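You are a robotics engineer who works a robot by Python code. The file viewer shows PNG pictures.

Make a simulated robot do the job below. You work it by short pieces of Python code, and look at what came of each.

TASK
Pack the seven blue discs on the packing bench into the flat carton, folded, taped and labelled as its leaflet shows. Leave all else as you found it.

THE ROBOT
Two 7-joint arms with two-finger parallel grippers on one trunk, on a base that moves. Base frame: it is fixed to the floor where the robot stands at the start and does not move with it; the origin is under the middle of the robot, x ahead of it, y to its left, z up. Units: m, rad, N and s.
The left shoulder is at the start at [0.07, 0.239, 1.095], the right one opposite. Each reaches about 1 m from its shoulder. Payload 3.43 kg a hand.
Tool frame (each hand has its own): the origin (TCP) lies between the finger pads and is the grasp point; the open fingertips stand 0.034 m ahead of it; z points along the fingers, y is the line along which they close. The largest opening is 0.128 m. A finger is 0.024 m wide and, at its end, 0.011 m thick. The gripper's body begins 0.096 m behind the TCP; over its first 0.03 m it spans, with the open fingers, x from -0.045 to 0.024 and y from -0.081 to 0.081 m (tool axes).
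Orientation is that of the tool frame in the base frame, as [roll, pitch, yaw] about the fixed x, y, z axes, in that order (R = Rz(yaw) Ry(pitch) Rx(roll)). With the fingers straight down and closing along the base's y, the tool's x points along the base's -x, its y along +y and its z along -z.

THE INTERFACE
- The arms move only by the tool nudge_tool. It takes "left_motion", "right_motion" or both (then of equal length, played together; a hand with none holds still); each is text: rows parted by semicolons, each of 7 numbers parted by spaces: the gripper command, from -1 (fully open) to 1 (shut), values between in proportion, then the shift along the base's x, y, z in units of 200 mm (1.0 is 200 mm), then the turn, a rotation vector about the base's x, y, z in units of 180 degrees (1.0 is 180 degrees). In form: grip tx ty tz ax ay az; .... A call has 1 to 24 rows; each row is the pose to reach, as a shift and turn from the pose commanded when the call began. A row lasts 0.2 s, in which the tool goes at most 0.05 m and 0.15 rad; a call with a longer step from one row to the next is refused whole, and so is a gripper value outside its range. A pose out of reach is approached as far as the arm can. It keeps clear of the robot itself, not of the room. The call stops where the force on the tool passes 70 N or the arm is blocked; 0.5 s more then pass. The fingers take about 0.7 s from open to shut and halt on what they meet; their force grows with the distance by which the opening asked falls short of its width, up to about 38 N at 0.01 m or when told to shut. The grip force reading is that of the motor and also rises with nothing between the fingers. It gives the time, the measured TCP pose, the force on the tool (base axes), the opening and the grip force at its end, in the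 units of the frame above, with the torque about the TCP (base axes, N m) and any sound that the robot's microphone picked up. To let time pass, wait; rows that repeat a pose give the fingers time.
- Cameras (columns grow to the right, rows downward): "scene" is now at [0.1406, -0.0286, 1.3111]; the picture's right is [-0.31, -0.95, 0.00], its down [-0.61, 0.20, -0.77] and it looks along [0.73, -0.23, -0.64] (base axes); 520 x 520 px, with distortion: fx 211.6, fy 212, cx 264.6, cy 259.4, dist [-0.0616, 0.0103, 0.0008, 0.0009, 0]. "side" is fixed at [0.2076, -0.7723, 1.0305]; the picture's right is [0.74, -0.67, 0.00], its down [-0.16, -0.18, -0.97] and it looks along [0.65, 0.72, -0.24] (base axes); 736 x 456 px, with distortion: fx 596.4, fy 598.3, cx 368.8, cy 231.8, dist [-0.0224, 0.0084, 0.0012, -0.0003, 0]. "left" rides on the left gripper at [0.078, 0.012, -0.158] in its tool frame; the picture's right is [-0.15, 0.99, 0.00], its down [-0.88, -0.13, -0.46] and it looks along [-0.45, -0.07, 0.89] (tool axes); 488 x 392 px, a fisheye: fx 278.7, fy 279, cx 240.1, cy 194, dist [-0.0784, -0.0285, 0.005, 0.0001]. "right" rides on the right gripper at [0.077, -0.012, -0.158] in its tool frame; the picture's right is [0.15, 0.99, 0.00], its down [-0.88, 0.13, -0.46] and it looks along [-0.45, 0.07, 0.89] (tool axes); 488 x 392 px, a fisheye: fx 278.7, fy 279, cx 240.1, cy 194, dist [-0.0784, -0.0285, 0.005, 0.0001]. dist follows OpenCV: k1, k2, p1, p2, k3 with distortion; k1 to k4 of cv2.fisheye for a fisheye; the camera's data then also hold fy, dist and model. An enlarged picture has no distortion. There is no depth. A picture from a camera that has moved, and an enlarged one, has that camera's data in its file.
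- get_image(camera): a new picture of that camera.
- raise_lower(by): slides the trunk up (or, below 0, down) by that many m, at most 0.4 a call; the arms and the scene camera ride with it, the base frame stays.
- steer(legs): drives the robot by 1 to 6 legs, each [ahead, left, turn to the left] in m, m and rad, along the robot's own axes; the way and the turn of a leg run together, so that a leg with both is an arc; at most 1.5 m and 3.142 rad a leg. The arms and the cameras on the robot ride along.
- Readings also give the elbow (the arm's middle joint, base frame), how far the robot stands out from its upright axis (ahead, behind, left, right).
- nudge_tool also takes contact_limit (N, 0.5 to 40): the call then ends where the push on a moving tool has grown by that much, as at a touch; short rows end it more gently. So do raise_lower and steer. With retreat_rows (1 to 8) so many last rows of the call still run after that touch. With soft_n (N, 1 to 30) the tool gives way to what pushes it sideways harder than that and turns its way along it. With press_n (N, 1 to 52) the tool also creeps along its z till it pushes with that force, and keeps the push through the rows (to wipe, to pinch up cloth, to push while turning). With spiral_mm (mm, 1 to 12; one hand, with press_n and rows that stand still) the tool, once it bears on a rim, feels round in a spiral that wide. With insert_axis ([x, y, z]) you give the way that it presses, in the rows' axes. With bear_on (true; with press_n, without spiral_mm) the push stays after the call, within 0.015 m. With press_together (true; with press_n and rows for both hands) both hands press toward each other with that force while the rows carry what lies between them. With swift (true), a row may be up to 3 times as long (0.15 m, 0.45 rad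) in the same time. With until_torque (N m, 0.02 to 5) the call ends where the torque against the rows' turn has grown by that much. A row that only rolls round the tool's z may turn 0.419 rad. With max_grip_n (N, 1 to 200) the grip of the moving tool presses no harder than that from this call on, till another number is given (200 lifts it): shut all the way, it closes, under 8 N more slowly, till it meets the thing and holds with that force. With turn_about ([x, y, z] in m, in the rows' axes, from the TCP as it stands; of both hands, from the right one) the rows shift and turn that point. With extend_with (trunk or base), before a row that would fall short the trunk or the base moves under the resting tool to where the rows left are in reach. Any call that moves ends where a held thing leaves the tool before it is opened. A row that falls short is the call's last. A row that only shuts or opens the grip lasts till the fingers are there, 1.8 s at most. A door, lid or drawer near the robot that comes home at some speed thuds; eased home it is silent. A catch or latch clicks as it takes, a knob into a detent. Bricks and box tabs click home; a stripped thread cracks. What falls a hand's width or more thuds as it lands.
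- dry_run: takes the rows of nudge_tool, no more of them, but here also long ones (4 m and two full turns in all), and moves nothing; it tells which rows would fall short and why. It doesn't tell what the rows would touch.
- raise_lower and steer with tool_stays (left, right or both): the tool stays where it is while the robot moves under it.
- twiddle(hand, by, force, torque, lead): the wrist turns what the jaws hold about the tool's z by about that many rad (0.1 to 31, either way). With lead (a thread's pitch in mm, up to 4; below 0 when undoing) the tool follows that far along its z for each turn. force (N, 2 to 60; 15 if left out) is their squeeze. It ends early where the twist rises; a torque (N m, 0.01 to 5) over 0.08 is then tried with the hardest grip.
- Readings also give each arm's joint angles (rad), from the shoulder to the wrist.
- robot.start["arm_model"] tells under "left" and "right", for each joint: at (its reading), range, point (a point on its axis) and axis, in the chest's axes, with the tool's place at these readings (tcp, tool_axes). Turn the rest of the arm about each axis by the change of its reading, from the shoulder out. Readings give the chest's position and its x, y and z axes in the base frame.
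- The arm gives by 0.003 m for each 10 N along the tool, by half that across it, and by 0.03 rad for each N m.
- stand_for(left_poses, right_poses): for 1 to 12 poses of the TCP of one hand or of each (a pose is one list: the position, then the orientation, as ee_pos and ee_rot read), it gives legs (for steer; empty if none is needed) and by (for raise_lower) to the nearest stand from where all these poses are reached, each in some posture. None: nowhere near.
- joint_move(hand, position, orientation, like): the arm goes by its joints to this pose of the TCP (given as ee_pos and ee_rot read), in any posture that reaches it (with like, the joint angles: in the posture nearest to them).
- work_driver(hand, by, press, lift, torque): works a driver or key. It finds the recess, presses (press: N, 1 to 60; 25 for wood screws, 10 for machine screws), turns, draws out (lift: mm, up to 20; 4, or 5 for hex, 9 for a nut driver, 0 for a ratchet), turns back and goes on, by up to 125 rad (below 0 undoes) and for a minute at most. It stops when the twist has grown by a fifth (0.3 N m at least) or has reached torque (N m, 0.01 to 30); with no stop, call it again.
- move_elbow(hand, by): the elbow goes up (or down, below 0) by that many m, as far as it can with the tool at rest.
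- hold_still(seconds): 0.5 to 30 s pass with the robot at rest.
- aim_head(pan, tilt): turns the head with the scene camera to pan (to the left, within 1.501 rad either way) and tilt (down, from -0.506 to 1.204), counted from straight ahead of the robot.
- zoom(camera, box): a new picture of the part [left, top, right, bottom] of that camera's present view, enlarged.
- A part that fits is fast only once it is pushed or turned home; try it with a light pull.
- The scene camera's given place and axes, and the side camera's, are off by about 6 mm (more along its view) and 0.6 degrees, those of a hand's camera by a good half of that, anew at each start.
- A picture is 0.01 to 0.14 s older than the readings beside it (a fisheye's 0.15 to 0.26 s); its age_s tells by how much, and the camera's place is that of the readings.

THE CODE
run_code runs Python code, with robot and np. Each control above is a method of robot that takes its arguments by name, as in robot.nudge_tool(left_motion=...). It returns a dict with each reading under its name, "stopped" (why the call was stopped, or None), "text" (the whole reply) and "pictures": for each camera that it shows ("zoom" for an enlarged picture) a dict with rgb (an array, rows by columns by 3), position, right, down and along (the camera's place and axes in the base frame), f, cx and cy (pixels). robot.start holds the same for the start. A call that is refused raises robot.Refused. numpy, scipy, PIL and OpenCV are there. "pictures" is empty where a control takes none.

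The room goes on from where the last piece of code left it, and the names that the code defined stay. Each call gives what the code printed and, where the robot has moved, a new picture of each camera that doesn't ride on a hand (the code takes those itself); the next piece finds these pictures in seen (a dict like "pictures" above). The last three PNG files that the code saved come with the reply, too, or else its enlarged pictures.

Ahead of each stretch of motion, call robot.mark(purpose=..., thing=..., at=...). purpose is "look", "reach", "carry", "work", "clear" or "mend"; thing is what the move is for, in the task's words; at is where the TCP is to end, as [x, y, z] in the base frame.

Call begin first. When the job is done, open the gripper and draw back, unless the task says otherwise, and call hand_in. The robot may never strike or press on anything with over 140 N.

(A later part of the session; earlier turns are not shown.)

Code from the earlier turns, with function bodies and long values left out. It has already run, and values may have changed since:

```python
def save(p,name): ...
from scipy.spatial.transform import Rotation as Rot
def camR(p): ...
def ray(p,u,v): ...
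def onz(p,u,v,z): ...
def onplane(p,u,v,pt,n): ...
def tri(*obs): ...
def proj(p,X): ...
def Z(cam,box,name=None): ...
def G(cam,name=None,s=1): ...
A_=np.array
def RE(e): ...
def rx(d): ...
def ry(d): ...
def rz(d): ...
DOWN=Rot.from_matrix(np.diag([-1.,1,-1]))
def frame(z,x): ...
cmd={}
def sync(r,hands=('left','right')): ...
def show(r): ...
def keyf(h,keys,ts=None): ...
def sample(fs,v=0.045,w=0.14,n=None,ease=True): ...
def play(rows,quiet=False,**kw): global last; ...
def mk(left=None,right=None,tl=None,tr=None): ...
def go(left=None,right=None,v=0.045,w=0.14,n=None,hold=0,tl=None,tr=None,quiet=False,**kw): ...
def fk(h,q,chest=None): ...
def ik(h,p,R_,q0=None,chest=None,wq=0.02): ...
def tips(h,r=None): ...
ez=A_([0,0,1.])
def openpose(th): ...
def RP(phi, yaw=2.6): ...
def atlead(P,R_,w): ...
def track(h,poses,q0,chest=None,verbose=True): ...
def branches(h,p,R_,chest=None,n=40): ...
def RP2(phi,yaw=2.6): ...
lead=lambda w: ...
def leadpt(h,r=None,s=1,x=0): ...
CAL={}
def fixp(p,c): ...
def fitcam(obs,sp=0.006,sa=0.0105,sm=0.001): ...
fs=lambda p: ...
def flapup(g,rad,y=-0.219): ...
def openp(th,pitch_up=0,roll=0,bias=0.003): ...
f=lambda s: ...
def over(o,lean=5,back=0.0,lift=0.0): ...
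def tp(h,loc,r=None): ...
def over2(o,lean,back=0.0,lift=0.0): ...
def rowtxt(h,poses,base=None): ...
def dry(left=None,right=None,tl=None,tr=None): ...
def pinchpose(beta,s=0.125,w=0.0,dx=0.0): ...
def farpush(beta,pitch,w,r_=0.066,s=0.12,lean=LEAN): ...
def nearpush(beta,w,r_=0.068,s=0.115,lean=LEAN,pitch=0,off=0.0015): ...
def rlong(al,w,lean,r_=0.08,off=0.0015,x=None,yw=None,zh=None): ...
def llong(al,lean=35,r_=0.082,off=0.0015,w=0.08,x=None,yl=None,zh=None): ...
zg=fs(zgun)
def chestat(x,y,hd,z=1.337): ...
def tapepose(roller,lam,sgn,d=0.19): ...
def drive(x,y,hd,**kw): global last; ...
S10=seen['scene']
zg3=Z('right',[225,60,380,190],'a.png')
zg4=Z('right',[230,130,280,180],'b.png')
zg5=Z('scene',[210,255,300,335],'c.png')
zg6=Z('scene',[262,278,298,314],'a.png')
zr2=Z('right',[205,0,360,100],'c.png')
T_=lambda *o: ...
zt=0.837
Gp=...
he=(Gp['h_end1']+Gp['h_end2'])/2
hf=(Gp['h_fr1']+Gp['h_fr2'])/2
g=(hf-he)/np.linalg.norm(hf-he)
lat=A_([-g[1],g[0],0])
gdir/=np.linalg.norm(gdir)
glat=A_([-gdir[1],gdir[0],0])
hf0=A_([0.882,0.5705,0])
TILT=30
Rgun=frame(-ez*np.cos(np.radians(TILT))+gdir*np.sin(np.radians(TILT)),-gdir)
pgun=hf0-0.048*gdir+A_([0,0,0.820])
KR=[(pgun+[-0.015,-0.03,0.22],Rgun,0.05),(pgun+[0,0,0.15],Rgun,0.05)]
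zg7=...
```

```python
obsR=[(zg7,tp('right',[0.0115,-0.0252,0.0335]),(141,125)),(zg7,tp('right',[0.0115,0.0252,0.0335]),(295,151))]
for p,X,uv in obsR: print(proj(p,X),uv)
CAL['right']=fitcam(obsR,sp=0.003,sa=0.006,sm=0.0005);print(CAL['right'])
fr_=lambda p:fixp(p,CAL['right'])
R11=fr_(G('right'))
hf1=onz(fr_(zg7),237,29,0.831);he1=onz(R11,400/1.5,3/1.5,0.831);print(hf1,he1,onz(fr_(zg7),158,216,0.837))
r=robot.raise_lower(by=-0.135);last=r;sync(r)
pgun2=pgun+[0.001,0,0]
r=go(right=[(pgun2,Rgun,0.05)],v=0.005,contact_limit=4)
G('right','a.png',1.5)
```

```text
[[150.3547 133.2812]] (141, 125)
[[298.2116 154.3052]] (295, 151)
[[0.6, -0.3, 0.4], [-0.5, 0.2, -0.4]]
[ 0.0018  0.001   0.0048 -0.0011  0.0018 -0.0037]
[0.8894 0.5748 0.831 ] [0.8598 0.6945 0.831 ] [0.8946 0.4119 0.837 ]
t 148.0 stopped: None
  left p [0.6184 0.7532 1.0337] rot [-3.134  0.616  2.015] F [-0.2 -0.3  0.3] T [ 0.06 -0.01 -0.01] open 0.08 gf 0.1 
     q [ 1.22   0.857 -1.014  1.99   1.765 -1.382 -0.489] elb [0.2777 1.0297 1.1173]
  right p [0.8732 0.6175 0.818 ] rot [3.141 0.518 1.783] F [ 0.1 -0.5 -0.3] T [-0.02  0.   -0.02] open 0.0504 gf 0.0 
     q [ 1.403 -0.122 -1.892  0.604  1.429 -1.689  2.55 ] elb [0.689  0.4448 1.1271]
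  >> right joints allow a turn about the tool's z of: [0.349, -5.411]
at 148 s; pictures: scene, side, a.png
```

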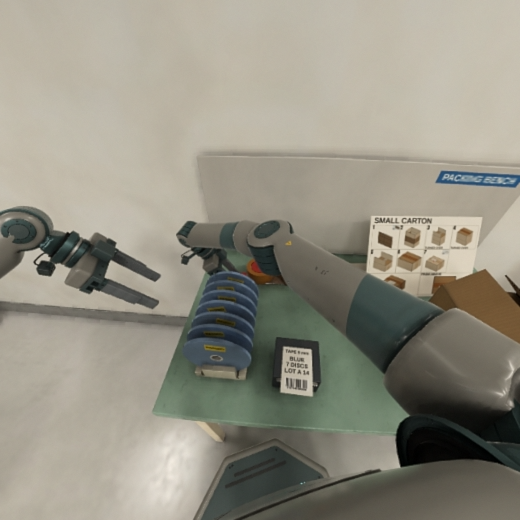

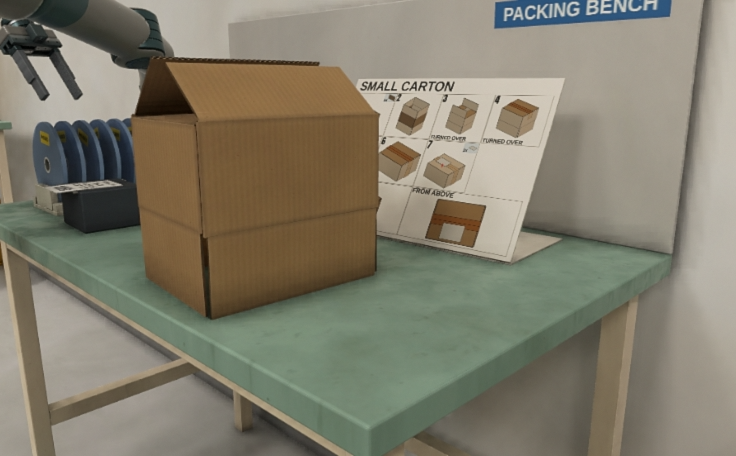

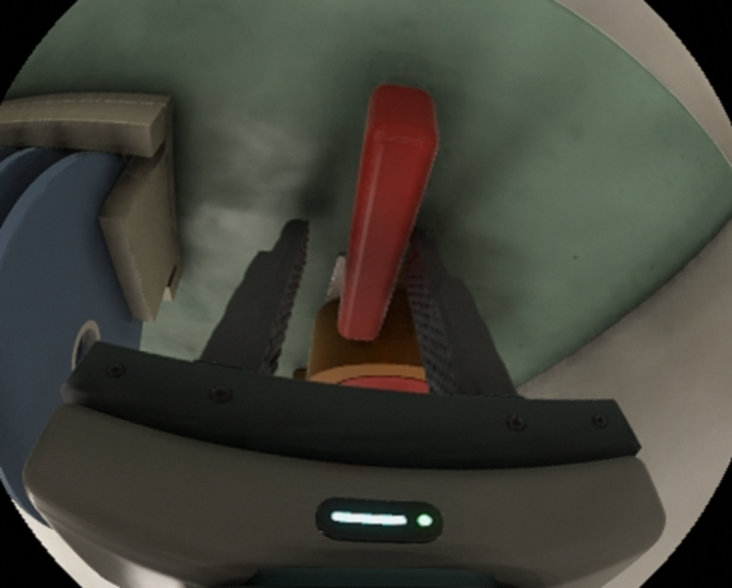

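```python
pgun3=pgun2+0.0045*glat
r=go(right=[(pgun3,Rgun,0.03),(pgun3,Rgun,0.0)],n=4,hold=3)
GUNHOME=(A_(r['right_ee_pos']),RE(r['right_ee_rot']))
Rc=fr_(G('right','a.png',1.5))
robot.mark(purpose='carry',thing='tape gun',at=[0.8,-0.1,1.15])
r=robot.raise_lower(by=0.135);last=r;sync(r);show(r)
Rd=fr_(G('right','b.png',1.5));Z('scene',[190,230,310,330],'c.png')
```

```text
t 151.2 stopped: None
  left p [0.6179 0.7535 1.0338] rot [-3.134  0.616  2.015] F [ 0.1  0.1 -0.3] T [-0.01  0.03 -0.05] open 0.08 gf 0.0 
     q [ 1.22   0.857 -1.012  1.99   1.765 -1.382 -0.489] elb [0.2777 1.0297 1.1173]
  right p [0.8773 0.619  0.8183] rot [-3.14   0.523  1.787] F [-1.6  0.6  0.1] T [0.1  0.1  0.02] open 0.0216 gf 38.3 
     q [ 1.398 -0.136 -1.894  0.562  1.422 -1.689  2.522] elb [0.6858 0.451  1.1199]
  >> right joints allow a turn about the tool's z of: [0.524, -5.411]
t 153.8 stopped: None
  left p [0.619  0.7547 1.1693] rot [-3.133  0.612  2.016] F [-0.8 -0.2  0.4] T [-0.02 -0.01 -0.02] open 0.08 gf 0.1 
     q [ 1.236  0.859 -1.019  1.99   1.775 -1.382 -0.485] elb [0.2776 1.0304 1.2538]
  right p [0.8774 0.6199 0.9547] rot [3.139 0.522 1.784] F [ 0.2  0.1 -3.6] T [0.36 0.16 0.01] open 0.0216 gf 37.5 
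     q [ 1.419 -0.129 -1.922  0.595  1.457 -1.684  2.545] elb [0.6868 0.4484 1.2619]
at 154 s; pictures: scene, side, a.png, b.png, c.png
```

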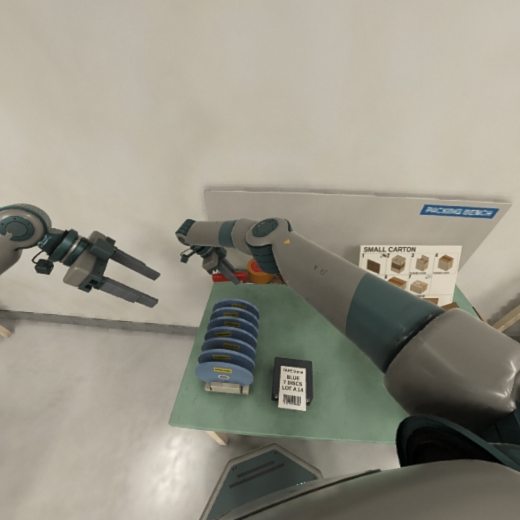

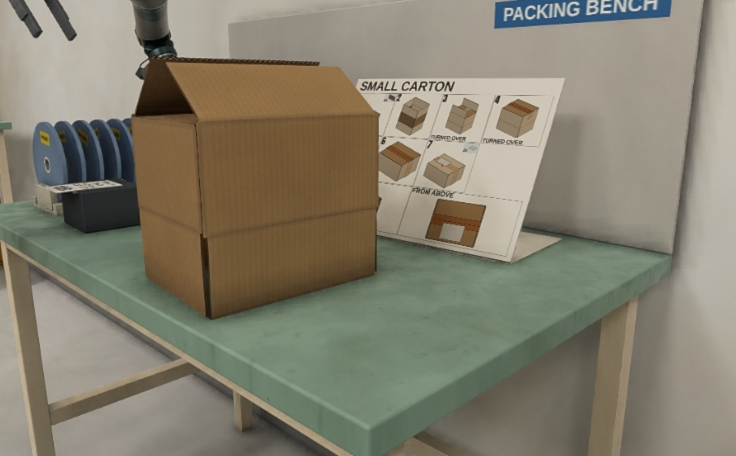

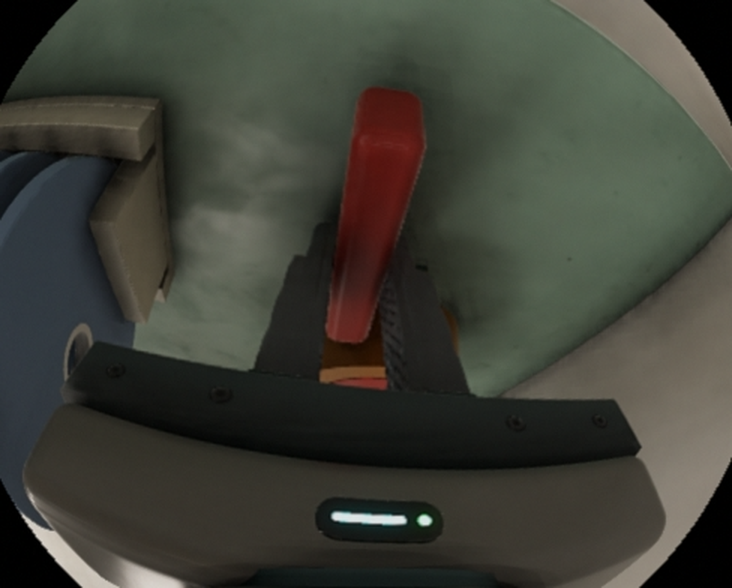

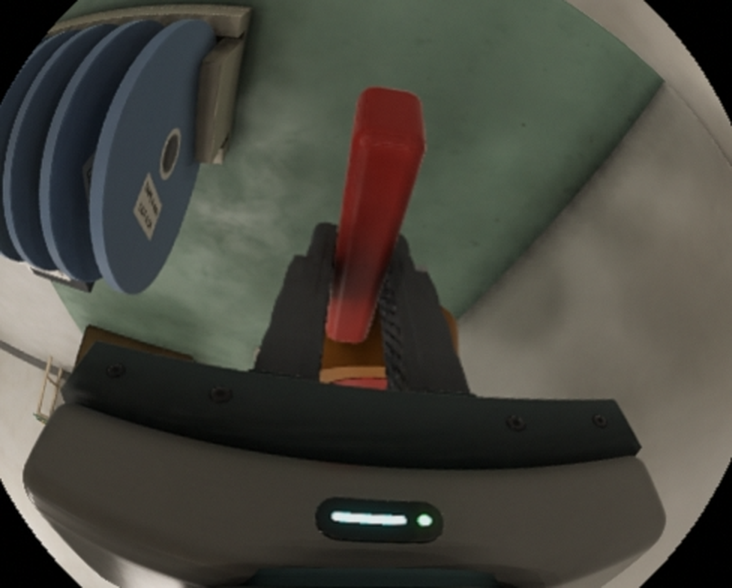

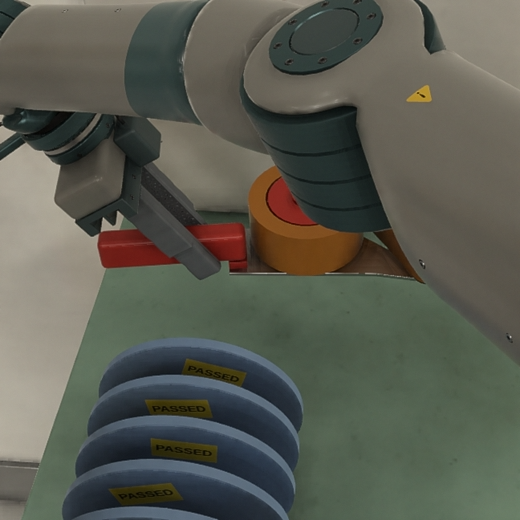

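```python
cmd['right'][2]=0.0
Rg_home=Rot.from_matrix(np.c_[gdir,glat,ez])
Rrel=Rg_home.inv()*GUNHOME[1]          # tool in the gun's frame
ROL=A_([0.210,-0.027,-0.008])          # roller centre from the TCP, in the gun's frame
def gunR(lam,yaw=0):
    a=A_([np.sin(np.radians(lam)),0,-np.cos(np.radians(lam))]);h=A_([0,-1.,0])
    return rz(yaw)*Rot.from_matrix(np.c_[a,np.cross(h,a),h])
def gunpose(roller,lam,yaw=0,Rg=None):
    Rg=gunR(lam,yaw) if Rg is None else Rg
    return A_(roller,float)-Rg.apply(ROL),Rg*Rrel,0.0
def rollerat(r=None):
    r=r or last
    Rg=RE(r['right_ee_rot'])*Rrel.inv()
    return A_(r['right_ee_pos'])+Rg.apply(ROL),Rg
print(rollerat()[0])
ch=chestat(0.08,0.19,0)
P=[gunpose(*a)[:2] for a in(([0.79,-0.1,1.1],0),([0.758,-0.1,0.94],-5),([0.75,-0.1,1.012],5),([0.6,-0.1,1.012],10),([0.49,-0.1,1.012],45),([0.48,-0.1,0.94],70),([0.48,-0.1,0.94],30),([0.48,-0.1,0.845],70),([0.758,-0.1,0.845],-5))]
_=track('right',P,[0.9,0.3,-0.6,1.0,2.0,-1.4,2.0],ch)
b=A_([0.181,0.383,0]);rw=b+rz(25).apply([0.69,-0.25,1.11])
KR=[(cmd['right'][0]+[-0.005,-0.02,0.09],None,0.0),gunpose(rw,0,25)]
dry(right=KR)
```

```text
[0.8956 0.409  0.9464]
    [ 1.37  0.62 -0.61  0.86  1.94 -1.82  1.98] err 0.000 elb [ 0.51 -0.28  1.29]
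    [ 1.11  0.64 -0.62  0.9   1.93 -1.73  1.85] err 0.000 elb [ 0.48 -0.29  1.21]
    [ 1.05  0.77 -0.53  1.28  1.99 -1.63  1.98] err 0.000 elb [ 0.44 -0.34  1.21]
    [ 0.6   1.11 -0.26  1.93  2.15 -1.36  2.09] err 0.000 elb [ 0.29 -0.43  1.19]
    [-0.2   0.51  0.97  2.51  2.13 -1.72  1.77] err 0.069 elb [ 0.1  -0.28  0.98]
    [-0.39 -0.03  1.13  2.33  2.01 -2.01  0.81] err 0.000 elb [ 0.   -0.06  0.93]
    [-0.14  0.52  0.76  2.43  1.98 -1.79  1.93] err 0.000 elb [ 0.13 -0.28  0.98]
    [-0.47 -0.06  0.98  2.1   1.82 -1.96  0.45] err 0.000 elb [-0.03 -0.05  0.95]
    [ 0.96  0.35  0.13  0.77  1.18 -2.01  1.66] err 0.001 elb [ 0.5  -0.2   1.13]
15 rows: every row is in reach
at 154 s; pictures: scene, side
```

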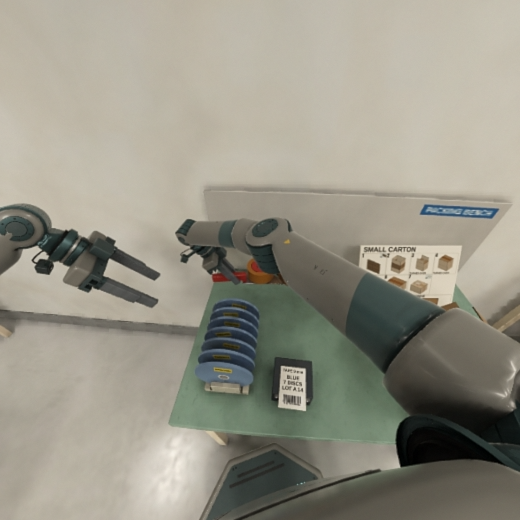

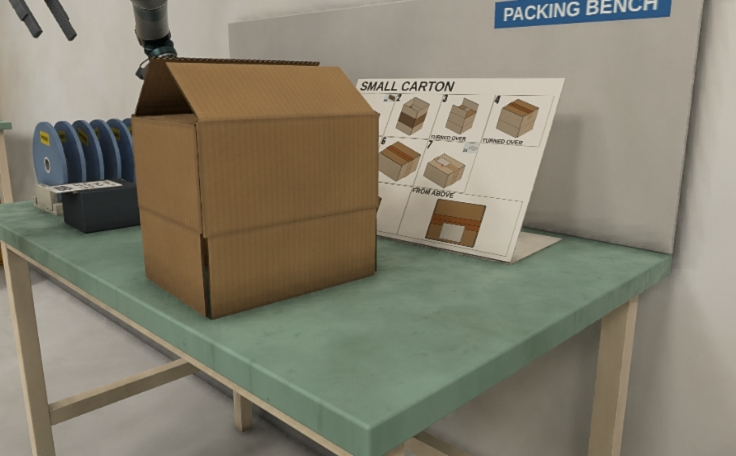

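```python
def tapeposes(zt,xn=0.495,xf=0.745,y=-0.1):
    return [gunpose(*a)[:2] for a in(([xf+0.012,y,zt-0.06],-3),([xf+0.005,y,zt+0.012],5),([0.6,y,zt+0.012],10),([xn+0.03,y,zt+0.012],30),([xn-0.005,y,zt+0.01],50),([xn-0.012,y,zt-0.03],65),([xn-0.012,y,zt-0.06],70),([xn-0.012,y,zt-0.06],30))]
def wrist(p,R_): return p-R_.apply([0,0,0.236])
def score(P,x,y,hd,z):
    sh=A_([x,y,z])+rz(hd).apply([0.07,-0.239,0])
    d=[np.linalg.norm(wrist(*p)-sh) for p in P];return min(min(d)-0.31,0.765-max(d)),d
P=tapeposes(0.999);res=[]
for x in np.arange(-0.05,0.21,0.025):
    for y in np.arange(-0.2,0.41,0.05):
        for hd in(0,):
            for z in(1.337,1.45):
                s,d=score(P,x,y,hd,z);res.append((round(s,3),round(x,3),round(y,2),hd,z))
res.sort(reverse=True);print(res[:25])
for (x,y,z) in((0.10,0.25,1.45),(0.075,0.2,1.45),(0.1,0.3,1.337),(0.05,0.0,1.45)):
    print(x,y,z,np.round(score(P,x,y,0,z)[1],2));_=track('right',P,[1.1,0.64,-0.62,0.9,1.93,-1.73,1.85],chestat(x,y,0,z))
```

```text
[(np.float64(0.09), np.float64(0.2), np.float64(0.3), 0, 1.45), (np.float64(0.082), np.float64(0.2), np.float64(0.35), 0, 1.337), (np.float64(0.076), np.float64(0.2), np.float64(0.3), 0, 1.337), (np.float64(0.076), np.float64(0.175), np.float64(0.3), 0, 1.337), (np.float64(0.075), np.float64(0.15), np.float64(0.25), 0, 1.45), (np.float64(0.07), np.float64(0.175), np.float64(0.3), 0, 1.45), (np.float64(0.07), np.float64(0.175), np.float64(0.25), 0, 1.45), (np.float64(0.07), np.float64(0.15), np.float64(0.3), 0, 1.337), (np.float64(0.062), np.float64(0.175), np.float64(0.35), 0, 1.337), (np.float64(0.061), np.float64(0.2), np.float64(0.35), 0, 1.45), (np.float64(0.061), np.float64(0.2), np.float64(0.25), 0, 1.45), (np.float64(0.053), np.float64(0.125), np.float64(0.25), 0, 1.45),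 (np.float64(0.05), np.float64(0.2), np.float64(0.4), 0, 1.337), (np.float64(0.05), np.float64(0.15), np.float64(0.3), 0, 1.45), (np.float64(0.049), np.float64(0.125), np.float64(0.3), 0, 1.337), (np.float64(0.045), np.float64(0.1), np.float64(0.2), 0, 1.45), (np.float64(0.042), np.float64(0.175), np.float64(0.35), 0, 1.45), (np.float64(0.042), np.float64(0.15), np.float64(0.35), 0, 1.337), (np.float64(0.04), np.float64(0.125), np.float64(0.2), 0, 1.45), (np.float64(0.038), np.float64(0.1), np.float64(0.25), 0, 1.337), (np.float64(0.036), np.float64(0.15), np.float64(0.2), 0, 1.45), (np.float64(0.033), np.float64(0.125), np.float64(0.25), 0, 1.337), (np.float64(0.032), np.float64(0.1), np.float64(0.25), 0, 1.45), (np.float64(0.031), np.float64(0.175), np.float64(0.4), 0, 1.337), (np.float64(0.03), np.float64(0.2), np.float64(0.4), 0, 1.45)]
0.1 0.25 1.45 [0.73 0.67 0.53 0.41 0.39 0.45 0.49 0.42]
    [ 0.97  0.68 -0.61  0.78  1.92 -1.72  1.57] err 0.000 elb [ 0.47 -0.24  1.28]
    [ 0.86  0.83 -0.51  1.19  2.   -1.62  1.71] err 0.000 elb [ 0.42 -0.3   1.28]
    [ 0.23  1.14 -0.13  1.82  2.16 -1.35  1.75] err 0.000 elb [ 0.24 -0.38  1.28]
    [-0.42  0.77  0.67  2.2   2.02 -1.5   1.55] err 0.000 elb [ 0.08 -0.3   1.17]
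    [-0.62  0.41  0.91  2.26  2.04 -1.63  1.04] err 0.000 elb [-0.04 -0.18  1.13]
    [-0.64  0.19  0.91  2.06  1.99 -1.76  0.51] err 0.000 elb [-0.06 -0.1   1.11]
    [-0.62  0.14  0.88  1.93  1.95 -1.8   0.29] err 0.000 elb [-0.06 -0.08  1.1 ]
    [-0.48  0.56  0.7   2.16  1.91 -1.65  1.39] err 0.000 elb [ 0.03 -0.24  1.13]
0.075 0.2 1.45 [0.73 0.67 0.52 0.39 0.36 0.42 0.46 0.4 ]
    [ 1.    0.6  -0.63  0.76  1.89 -1.67  1.6 ] err 0.000 elb [ 0.47 -0.26  1.28]
    [ 0.9   0.75 -0.55  1.19  1.95 -1.57  1.77] err 0.000 elb [ 0.42 -0.32  1.27]
    [ 0.39  1.08 -0.3   1.85  2.09 -1.28  1.84] err 0.000 elb [ 0.25 -0.41  1.27]
    [-0.34  0.81  0.5   2.27  1.94 -1.36  1.64] err 0.000 elb [ 0.08 -0.36  1.17]
    [-0.63  0.45  0.75  2.36  1.95 -1.46  1.09] err 0.000 elb [-0.06 -0.24  1.13]
    [-0.69  0.21  0.74  2.17  1.94 -1.57  0.52] err 0.000 elb [-0.1  -0.15  1.11]
    [-0.67  0.15  0.72  2.03  1.92 -1.61  0.29] err 0.000 elb [-0.1  -0.13  1.11]
    [-0.44  0.59  0.55  2.24  1.83 -1.51  1.47] err 0.000 elb [ 0.02 -0.29  1.12]
0.1 0.3 1.337 [0.74 0.69 0.55 0.43 0.4  0.43 0.46 0.42]
    [ 1.14  0.74 -0.6   0.74  1.94 -1.88  1.66] err 0.000 elb [ 0.48 -0.21  1.23]
    [ 1.07  0.88 -0.51  1.09  2.04 -1.79  1.8 ] err 0.000 elb [ 0.43 -0.26  1.23]
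    [ 0.39  1.14  0.05  1.74  2.21 -1.62  1.93] err 0.000 elb [ 0.27 -0.33  1.19]
    [-0.07  0.78  0.87  2.14  2.17 -1.84  1.89] err 0.000 elb [ 0.17 -0.26  1.05]
    [-0.19  0.47  1.24  2.25  2.26 -2.01  1.57] err 0.000 elb [ 0.11 -0.16  0.98]
    [-0.4   0.26  1.25  2.15  2.19 -2.01  0.97] err 0.000 elb [ 0.02 -0.08  0.96]
    [-0.45  0.2   1.19  2.06  2.12 -2.01  0.71] err 0.000 elb [ 0.   -0.05  0.96]
    [-0.42  0.73  0.92  2.17  2.15 -1.72  1.6 ] err 0.000 elb [ 0.07 -0.24  1.05]
0.05 0.0 1.45 [0.71 0.64 0.47 0.31 0.26 0.34 0.39 0.32]
    [ 0.98  0.39 -0.7   0.96  1.79 -1.42  1.86] err 0.000 elb [ 0.47 -0.38  1.25]
    [ 0.94  0.51 -0.65  1.34  1.77 -1.35  2.03] err 0.000 elb [ 0.45 -0.43  1.25]
    [ 0.63  0.75 -0.57  2.02  1.68 -1.16  2.29] err 0.000 elb [ 0.34 -0.52  1.2 ]
    [ 0.18  0.9  -0.41  2.51  1.33 -0.91  2.24] err 0.010 elb [ 0.2  -0.57  1.18]
    [-0.04  1.19 -0.85  2.51  0.87 -0.14  1.97] err 0.391 elb [ 0.13 -0.63  1.27]
    [-0.46  1.03 -0.7   2.44  0.57 -0.03  1.7 ] err 0.000 elb [ 0.04 -0.59  1.23]
    [-0.42  1.   -0.83  2.28  0.47  0.15  1.65] err 0.000 elb [ 0.04 -0.59  1.21]
    [ 0.13  1.08 -0.75  2.49  1.12 -0.55  2.22] err 0.000 elb [ 0.17 -0.61  1.23]
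at 154 s; pictures: none, as the robot has not moved
```

```python
robot.mark(purpose='carry',thing='tape gun',at=list(gunpose([0.79,-0.06,1.11],0)[0]))
r=robot.raise_lower(by=0.10);last=r;sync(r)
rw=b+rz(25).apply([0.69,-0.28,1.11])
KR=[gunpose(rw,0,25)]
if dry(right=KR):
    r=go(right=KR,quiet=True)
    r=drive(0.10,0.22,0);show(r)
    r=robot.aim_head(pan=-0.55,tilt=0.85);last=r
    print(rollerat()[0])
```

```text
13 rows: every row is in reach
base [0.1003, 0.2235, -0.007]
t 161.9 stopped: None
  left p [0.6522 0.3707 1.2697] rot [-3.132  0.612  1.575] F [ 0.3  0.4 -0.4] T [-0.01  0.02  0.01] open 0.08 gf 0.0 
     q [ 1.234  0.862 -1.023  1.99   1.775 -1.379 -0.489] elb [0.4621 0.7678 1.3523]
  right p [ 0.8119 -0.0709  1.3206] rot [-3.14  -1.046  1.572] F [-0.6  0.7 -4.6] T [-0.02  0.1   0.03] open 0.0216 gf 37.9 
     q [ 1.358  0.829 -1.112  1.11   2.314 -1.489  1.85 ] elb [ 0.4751 -0.3147  1.3835]
[ 0.7842 -0.0639  1.1112]
at 163 s; pictures: scene, side
```

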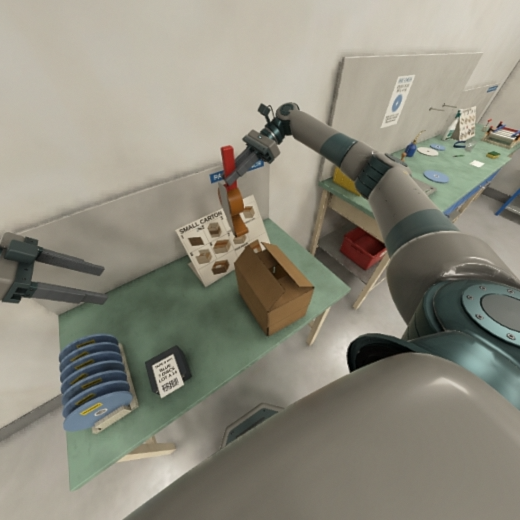

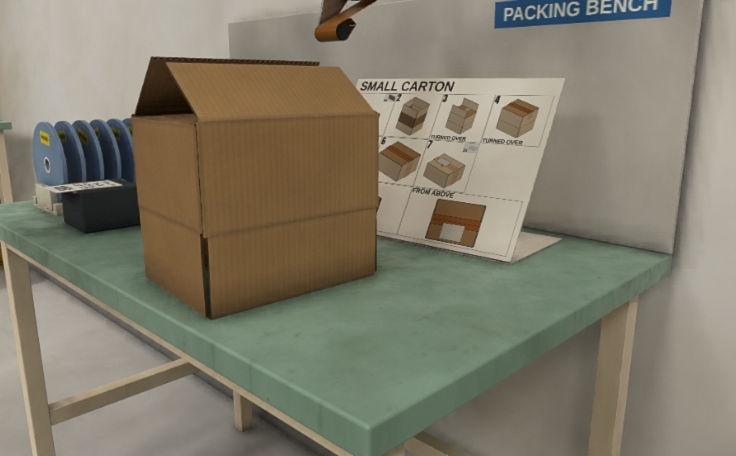

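```python
za_=fs(Z('side',[295,0,385,56],'a.png'));zb_=Z('scene',[215,195,265,245],'b.png');zc1=Z('scene',[225,235,325,340],'c.png');zs1=fs(Z('side',[120,0,420,320]))
c,Rg=rollerat();print(c)
for s in(1,-1): print(proj(za_,c+Rg.apply([0,0,s*0.026])),proj(zb_,c+Rg.apply([0,0,s*0.026])))
```

```text
[ 0.7842 -0.0639  1.1112]
[[428.5539 232.0762]] [[333.4348 350.4816]]
[[246.4095 251.5164]] [[206.4378 400.6407]]
at 163 s; pictures: a.png, b.png, c.png
```

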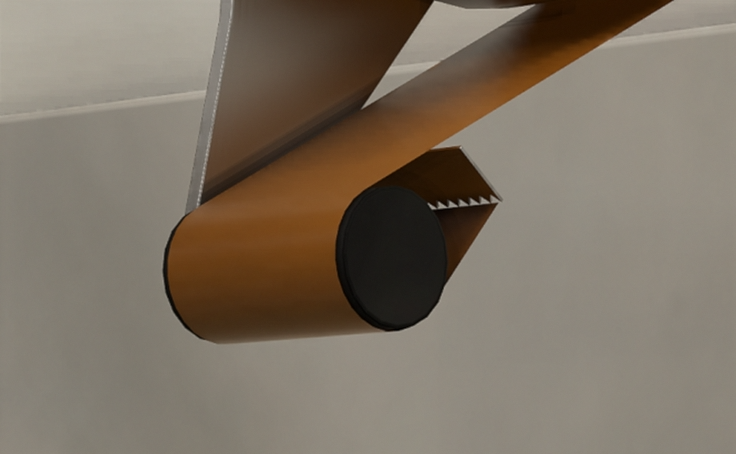

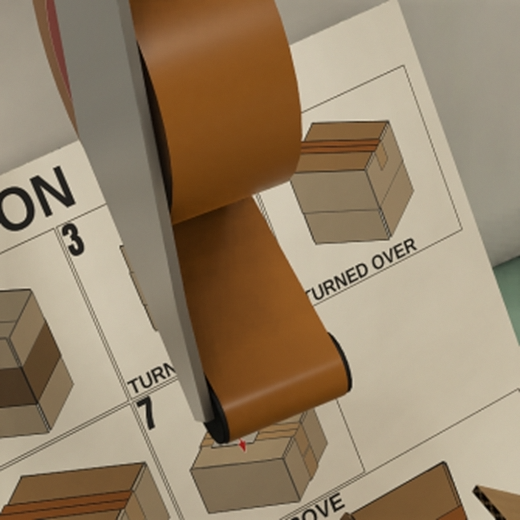

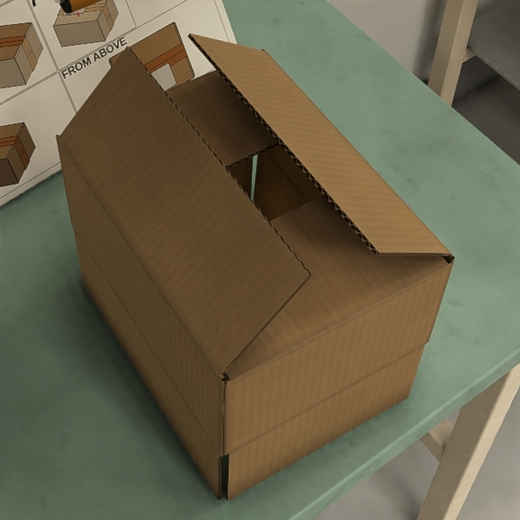

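```python
a,e=tri((za_,391,257),(zb_,338,364));b_,e2=tri((za_,215,275),(zb_,217,416));print(a,e,b_,e2,(a+b_)/2,'model',c)
print('blade',onplane(za_,502,201,a,[0,1,0]),'radius',np.linalg.norm(onplane(za_,391,184,a,[0,1,0])-onplane(za_,391,331,a,[0,1,0]))/2)
for n,(u,v) in dict(nl=((171,165),(224,378)),nr=((265,175),(452,260)),fr=((523,163),(265,51)),RtipN=((221,90),(378,253)),RtipF=((466,97),(190,36)),LtipN=((199,82),(309,273)),LtipF=((438,90),(130,47))).items(): print(n,tri((zs1,*u),(zc1,*v)))
print('fl',onz(zc1,58,136,0.995))
print('label',onz(seen['scene'],185,385,0.855),onz(S10,305,410,0.855))
```

```text
[ 0.7783 -0.0881  1.1079] [0.0015, 0.0015] [ 0.7775 -0.0382  1.1074] [0.0011, 0.0011] [ 0.7779 -0.0631  1.1076] model [ 0.7842 -0.0639  1.1112]
blade [ 0.8028 -0.0881  1.1179] radius 0.012300626018454894
nl (array([ 0.5   , -0.0057,  0.9945]), [0.0013, 0.0013])
nr (array([ 0.4923, -0.1996,  0.9946]), [0.0006, 0.0006])
fr (array([ 0.7428, -0.2016,  0.9973]), [0.0005, 0.0005])
RtipN (array([ 0.4974, -0.1252,  1.0553]), [0.0009, 0.0009])
RtipF (array([ 0.7401, -0.1245,  1.0568]), [0.0009, 0.0009])
LtipN (array([ 0.5038, -0.0724,  1.0636]), [0.002, 0.002])
LtipF (array([ 0.7462, -0.0736,  1.065 ]), [0.0015, 0.0015])
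fl [ 0.7528 -0.0063  0.995 ]
label [0.4787 0.3301 0.855 ] [0.486  0.3276 0.855 ]
at 163 s; pictures: none, as the robot has not moved
```

```python
ROL=ROL+Rg.inv().apply(A_([0.7779,-0.0631,1.1076])-c);print(ROL)
YS=-0.102;ZTOP=0.999;XFo=0.7495;XNo=0.4945
RH1=ry(-35)*DOWN
def hold1(z,w,x=0.535,y=None):   # z: height of the fingertips' lower edge
    return A_([x,YS if y is None else y,z])-RH1.apply([0.0115,0,0.034]),RH1,w
KL=[([0.56,0.12,1.2],ry(-20)*rx(-15)*rz(-40)*DOWN,0.08),hold1(1.10,0.078,y=YS+0.01),hold1(1.06,0.078,y=YS+0.002)]
KR=[gunpose([0.785,YS,1.04],-3),gunpose([0.775,YS,0.944],-3)]
robot.mark(purpose='reach',thing='long flaps of the carton (hold them shut)',at=list(KL[-1][0]))
if dry(left=KL,right=KR):
    r=go(left=KL,right=KR)
    robot.mark(purpose='work',thing='long flaps of the carton (hold them shut)',at=list(hold1(0.997,0.05)[0]))
    r=go(left=[hold1(1.035,0.066),hold1(1.012,0.052),hold1(0.995,0.048)],v=0.012,hold=3)
    zs1=fs(Z('side',[120,0,420,320],'a.png'));G('left','b.png',1.5);G('right','c.png',1.5)
```

```text
[ 0.2136 -0.0333 -0.0088]
14 rows: left hand would fall short: row 12, 13, 14 (row 12: joint 2 at its end (1 is at the shoulder); short by 0.019 m and 0.087 rad; no clear posture reaches the last pose from here; it does with the base -0.071 m ahead and -0.071 to the left; it does with the tool turned by [-0.209, 0.0, -0.157] rad about the base axes; with extend_with the robot looks for a place from which the rows are in reach)
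at 163 s; pictures: scene, side
```

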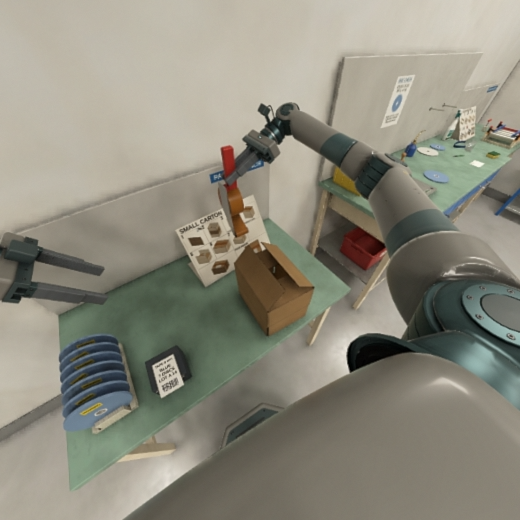

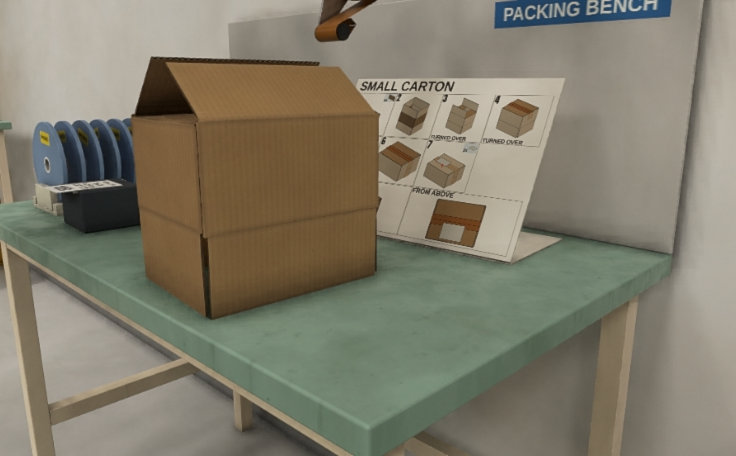

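```python
def hold(z,yaw=-45,w=0.108,xl=0.605,yl=0.050,lean=38,ys=None):  # (xl, seam+yl): the left fingertip's lower edge
    R_=rz(yaw)*ry(-lean)*DOWN
    return A_([xl,(YS if ys is None else ys)+yl,z])-R_.apply([0.0115,w/2+0.0055,0.034]),R_,w
KL=[([0.58,0.12,1.2],rz(-70)*ry(-38)*DOWN,0.1),hold(1.10),hold(1.065)]
dry(left=KL+[hold(0.995),hold(0.995,-90,0.07,yl=0.054,lean=42)],right=KR+[(None,None,None)],tr=[0.4,0.6,1])
```

```text
21 rows: every row is in reach
at 163 s; pictures: scene, side
```

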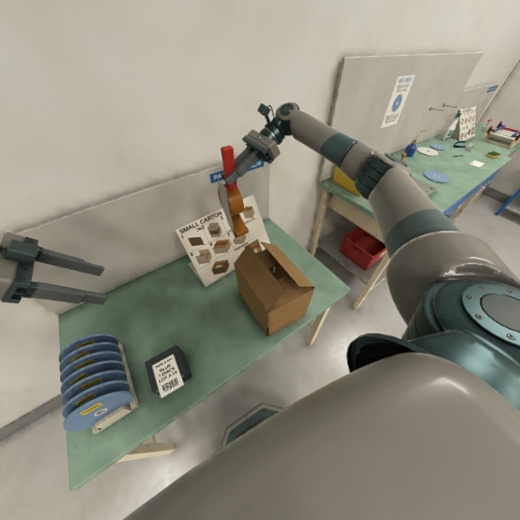

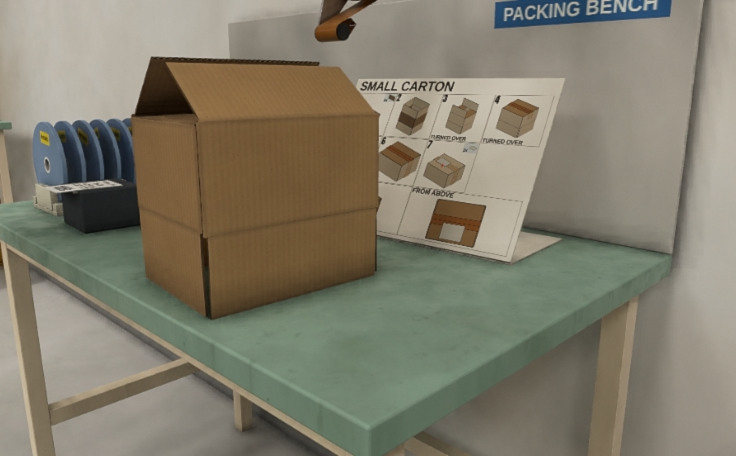

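```python
KL=[([0.58,0.12,1.2],rz(-70)*ry(-38)*DOWN,0.1),hold(1.10,w=0.128,yl=0.058,xl=0.612),hold(1.062,w=0.128,yl=0.058,xl=0.612)]
robot.mark(purpose='reach',thing='long flaps of the carton (hold them shut)',at=list(KL[-1][0]))
r=go(left=KL,right=KR,quiet=True)
robot.mark(purpose='work',thing='long flaps of the carton (hold them shut)',at=list(hold(0.995,w=0.094,yl=0.046,xl=0.6)[0]))
r=go(left=[hold(1.035,w=0.112,yl=0.052,xl=0.606),hold(1.012,w=0.097,yl=0.047,xl=0.601),hold(0.995,w=0.094,yl=0.046,xl=0.6)],v=0.012,hold=3)
zs1=fs(Z('side',[120,0,420,320],'a.png'));G('left','b.png',1.5);G('right','c.png',1.5)
```

```text
t 169.5 stopped: None
  left p [ 0.5532 -0.0847  1.0334] rot [3.137 0.67  2.35 ] F [ 1.3 -0.7 10.2] T [-0.1  -0.11 -0.11] open 0.0935 gf 0.1 
     q [ 0.908 -0.176 -1.576  1.688  0.354 -1.389  1.023] elb [0.4993 0.3534 1.1822]
  right p [ 0.8191 -0.1088  1.1564] rot [-3.038 -1.047  1.487] F [-0.2  0.4 -5.2] T [-0.04  0.07  0.  ] open 0.0216 gf 37.9 
     q [ 1.171  0.726 -1.126  0.791  2.288 -1.546  1.538] elb [ 0.4857 -0.283   1.3191]
  >> left joints allow a turn about the tool's z of: [4.712, -0.873]
at 170 s; pictures: scene, side, a.png, b.png, c.png
```

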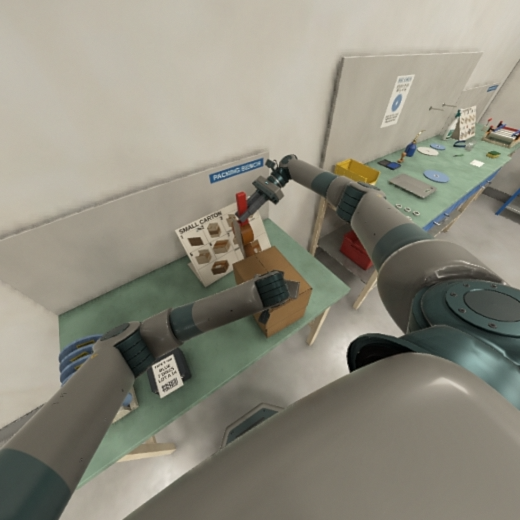

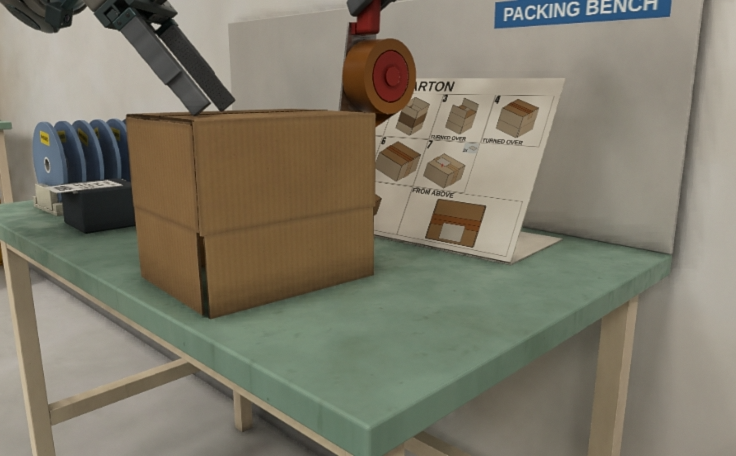

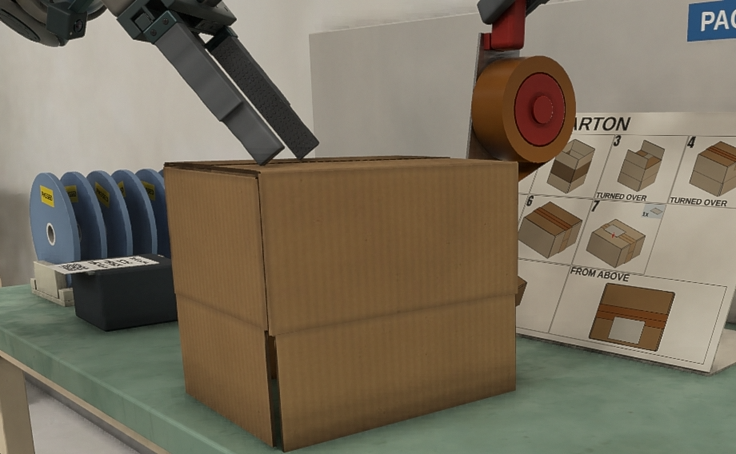

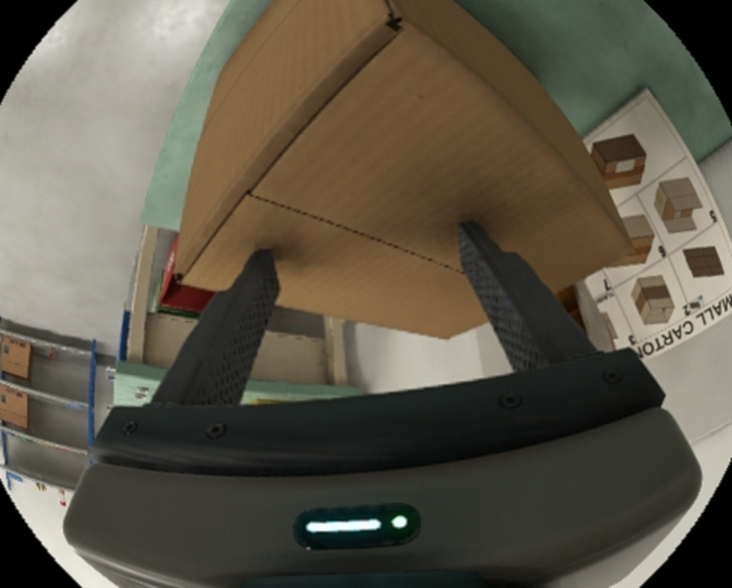

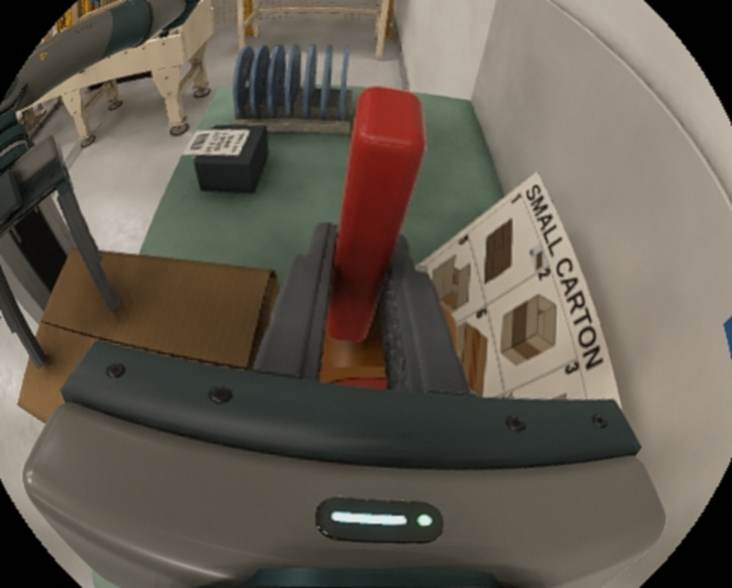

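```python
Lh=G('left');Rh=fr_(G('right'))
print('L',onz(Lh,250/1.5,192/1.5,0.999),onz(Lh,465/1.5,273/1.5,0.999),'R',onz(Rh,40/1.5,322/1.5,0.999),onz(Rh,243/1.5,370/1.5,0.999),onz(Rh,272/1.5,270/1.5,0.999))
print('side',onplane(zs1,258,174,[0,-0.2,0],[0,1,0]),onplane(zs1,518,162,[0,-0.201,0],[0,1,0]))
robot.mark(purpose='work',thing='tape (start it on the far wall)',at=list(gunpose([0.757,YS,0.944],-3)[0]))
go(left=[hold(0.992,w=0.094,yl=0.046,xl=0.6)],n=1,quiet=True)
r=go(right=[gunpose([0.748,YS,0.944],-3)],v=0.003,contact_limit=4,hold=2)
print(rollerat()[0])
zs1=fs(Z('side',[120,0,420,320],'a.png'));Z('scene',[215,200,295,280],'b.png')
```

```text
L [ 0.5017 -0.0875  0.999 ] [ 0.6464 -0.0921  0.999 ] R [ 0.5036 -0.0901  0.999 ] [ 0.742  -0.0941  0.999 ] [0.7475 0.0023 0.999 ]
side [ 0.4862 -0.2     0.9952] [ 0.7367 -0.201   0.998 ]
t 172.6 stopped: stopped in row 10 (right hand): the force on the tool changed by as much as was asked; the commanded pose now lies on the row's line, as far along as the tool got
  left p [ 0.5521 -0.0858  1.0345] rot [-3.138  0.675  2.357] F [-0.9 -1.1  5.8] T [-0.05  0.    0.07] open 0.0937 gf 0.0 
     q [ 0.904 -0.175 -1.573  1.693  0.349 -1.388  1.026] elb [0.4967 0.3539 1.1795]
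  right p [ 0.7994 -0.107   1.1573] rot [-3.083 -1.049  1.525] F [ 2.  -0.3 -3.8] T [-0.1  -0.35 -0.01] open 0.0216 gf 38.2 
     q [ 1.122  0.801 -1.101  0.953  2.293 -1.478  1.574] elb [ 0.461  -0.3068  1.3141]
  >> right joints allow a turn about the tool's z of: [1.571, -4.712]
  >> heard: rip
  >> stopped in row 10 (right hand): the force on the tool changed by as much as was asked; the commanded pose now lies on the row's line, as far along as the tool got
[ 0.7597 -0.098   0.9448]
at 173 s; pictures: scene, side, a.png, b.png
```

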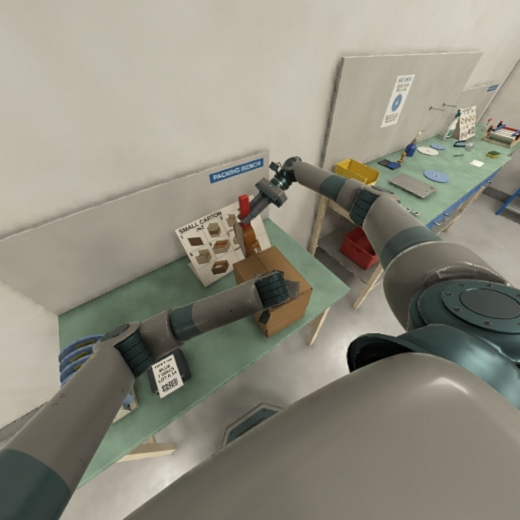

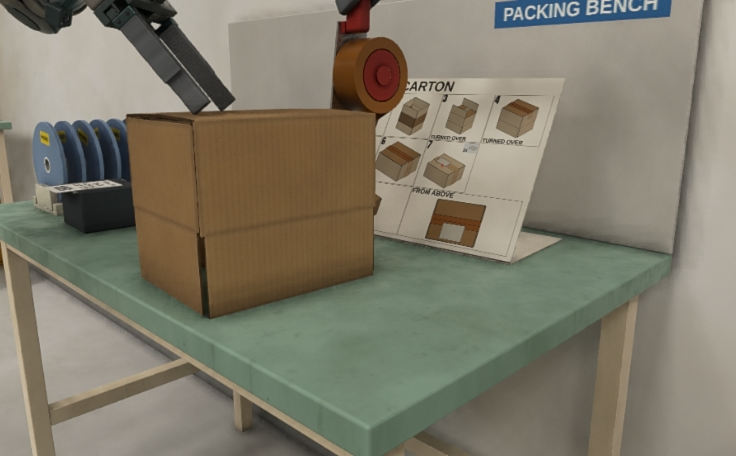

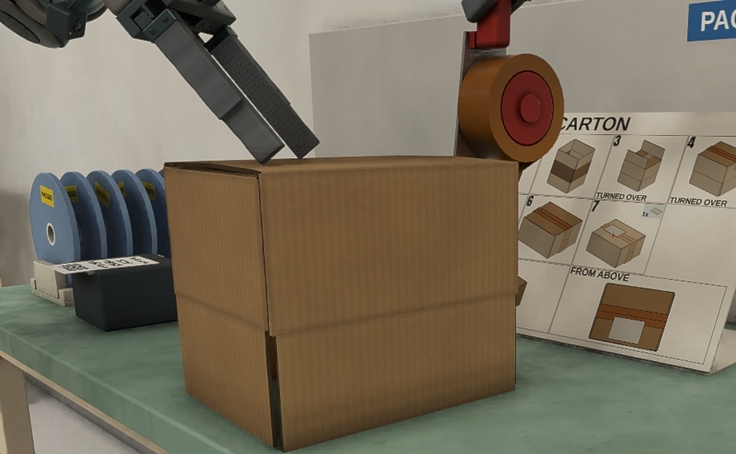

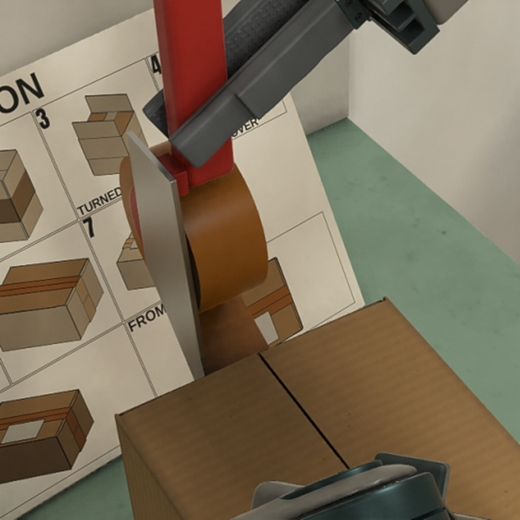

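```python
sync(last,['left']);cmd['left'][2]=0.094;cmd['right'][2]=0.0
zz=Z('scene',[215,200,295,280]);print('seam far by scene',onz(zz,261,353,0.999),onz(zz,117,414,0.997),onz(zz,386,298,0.997))
pl=cmd['left'][0].copy()
robot.mark(purpose='work',thing='tape (draw it over the seam)',at=list(gunpose([0.753,-0.095,0.992],-1)[0]))
r=go(left=[(pl+[0,0,-0.0045],None,None)],right=[gunpose([0.753,-0.098,0.945],-3)],n=2,hold=2)
r=go(right=[gunpose([0.753,-0.095,0.992],-1)],v=0.01,hold=2);print(rollerat()[0])
zs1=fs(Z('side',[280,20,440,180],'a.png'));Z('scene',[215,200,295,280],'b.png')
```

```text
seam far by scene [ 0.7441 -0.1003  0.999 ] [ 0.7485 -0.0006  0.997 ] [ 0.7447 -0.1962  0.997 ]
t 173.7 stopped: None
  left p [ 0.5512 -0.0844  1.0312] rot [-3.137  0.677  2.355] F [-3.6 -0.2  9.5] T [-0.03 -0.04  0.01] open 0.0937 gf 0.0 
     q [ 0.901 -0.173 -1.574  1.691  0.346 -1.382  1.025] elb [0.496  0.3521 1.1813]
  right p [ 0.7986 -0.1081  1.1569] rot [-3.076 -1.047  1.509] F [ 5.9  0.6 -4.1] T [ 0.06 -1.2  -0.14] open 0.0216 gf 37.8 
     q [ 1.117  0.808 -1.098  0.965  2.293 -1.466  1.585] elb [ 0.4586 -0.3083  1.3115]
  >> left joints allow a turn about the tool's z of: [4.887, -0.873]
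  >> right joints allow a turn about the tool's z of: [1.571, -4.712]
t 175.3 stopped: None
  left p [ 0.5511 -0.0845  1.0311] rot [-3.141  0.676  2.352] F [-3.9  1.3  8.9] T [-0.03 -0.06  0.  ] open 0.0937 gf 0.1 
     q [ 0.901 -0.173 -1.574  1.691  0.346 -1.382  1.025] elb [0.496  0.3521 1.1813]
  right p [ 0.7914 -0.1035  1.2044] rot [-3.141 -1.042  1.564] F [ 6.3  0.3 -4.8] T [-0.12 -1.29 -0.12] open 0.0216 gf 37.7 
     q [ 1.148  0.866 -1.07   1.1    2.285 -1.44   1.674] elb [ 0.4486 -0.3259  1.328 ]
  >> right joints allow a turn about the tool's z of: [1.396, -4.712]
  >> heard: rip
[ 0.758  -0.0957  0.9908]
at 175 s; pictures: scene, side, a.png, b.png
```

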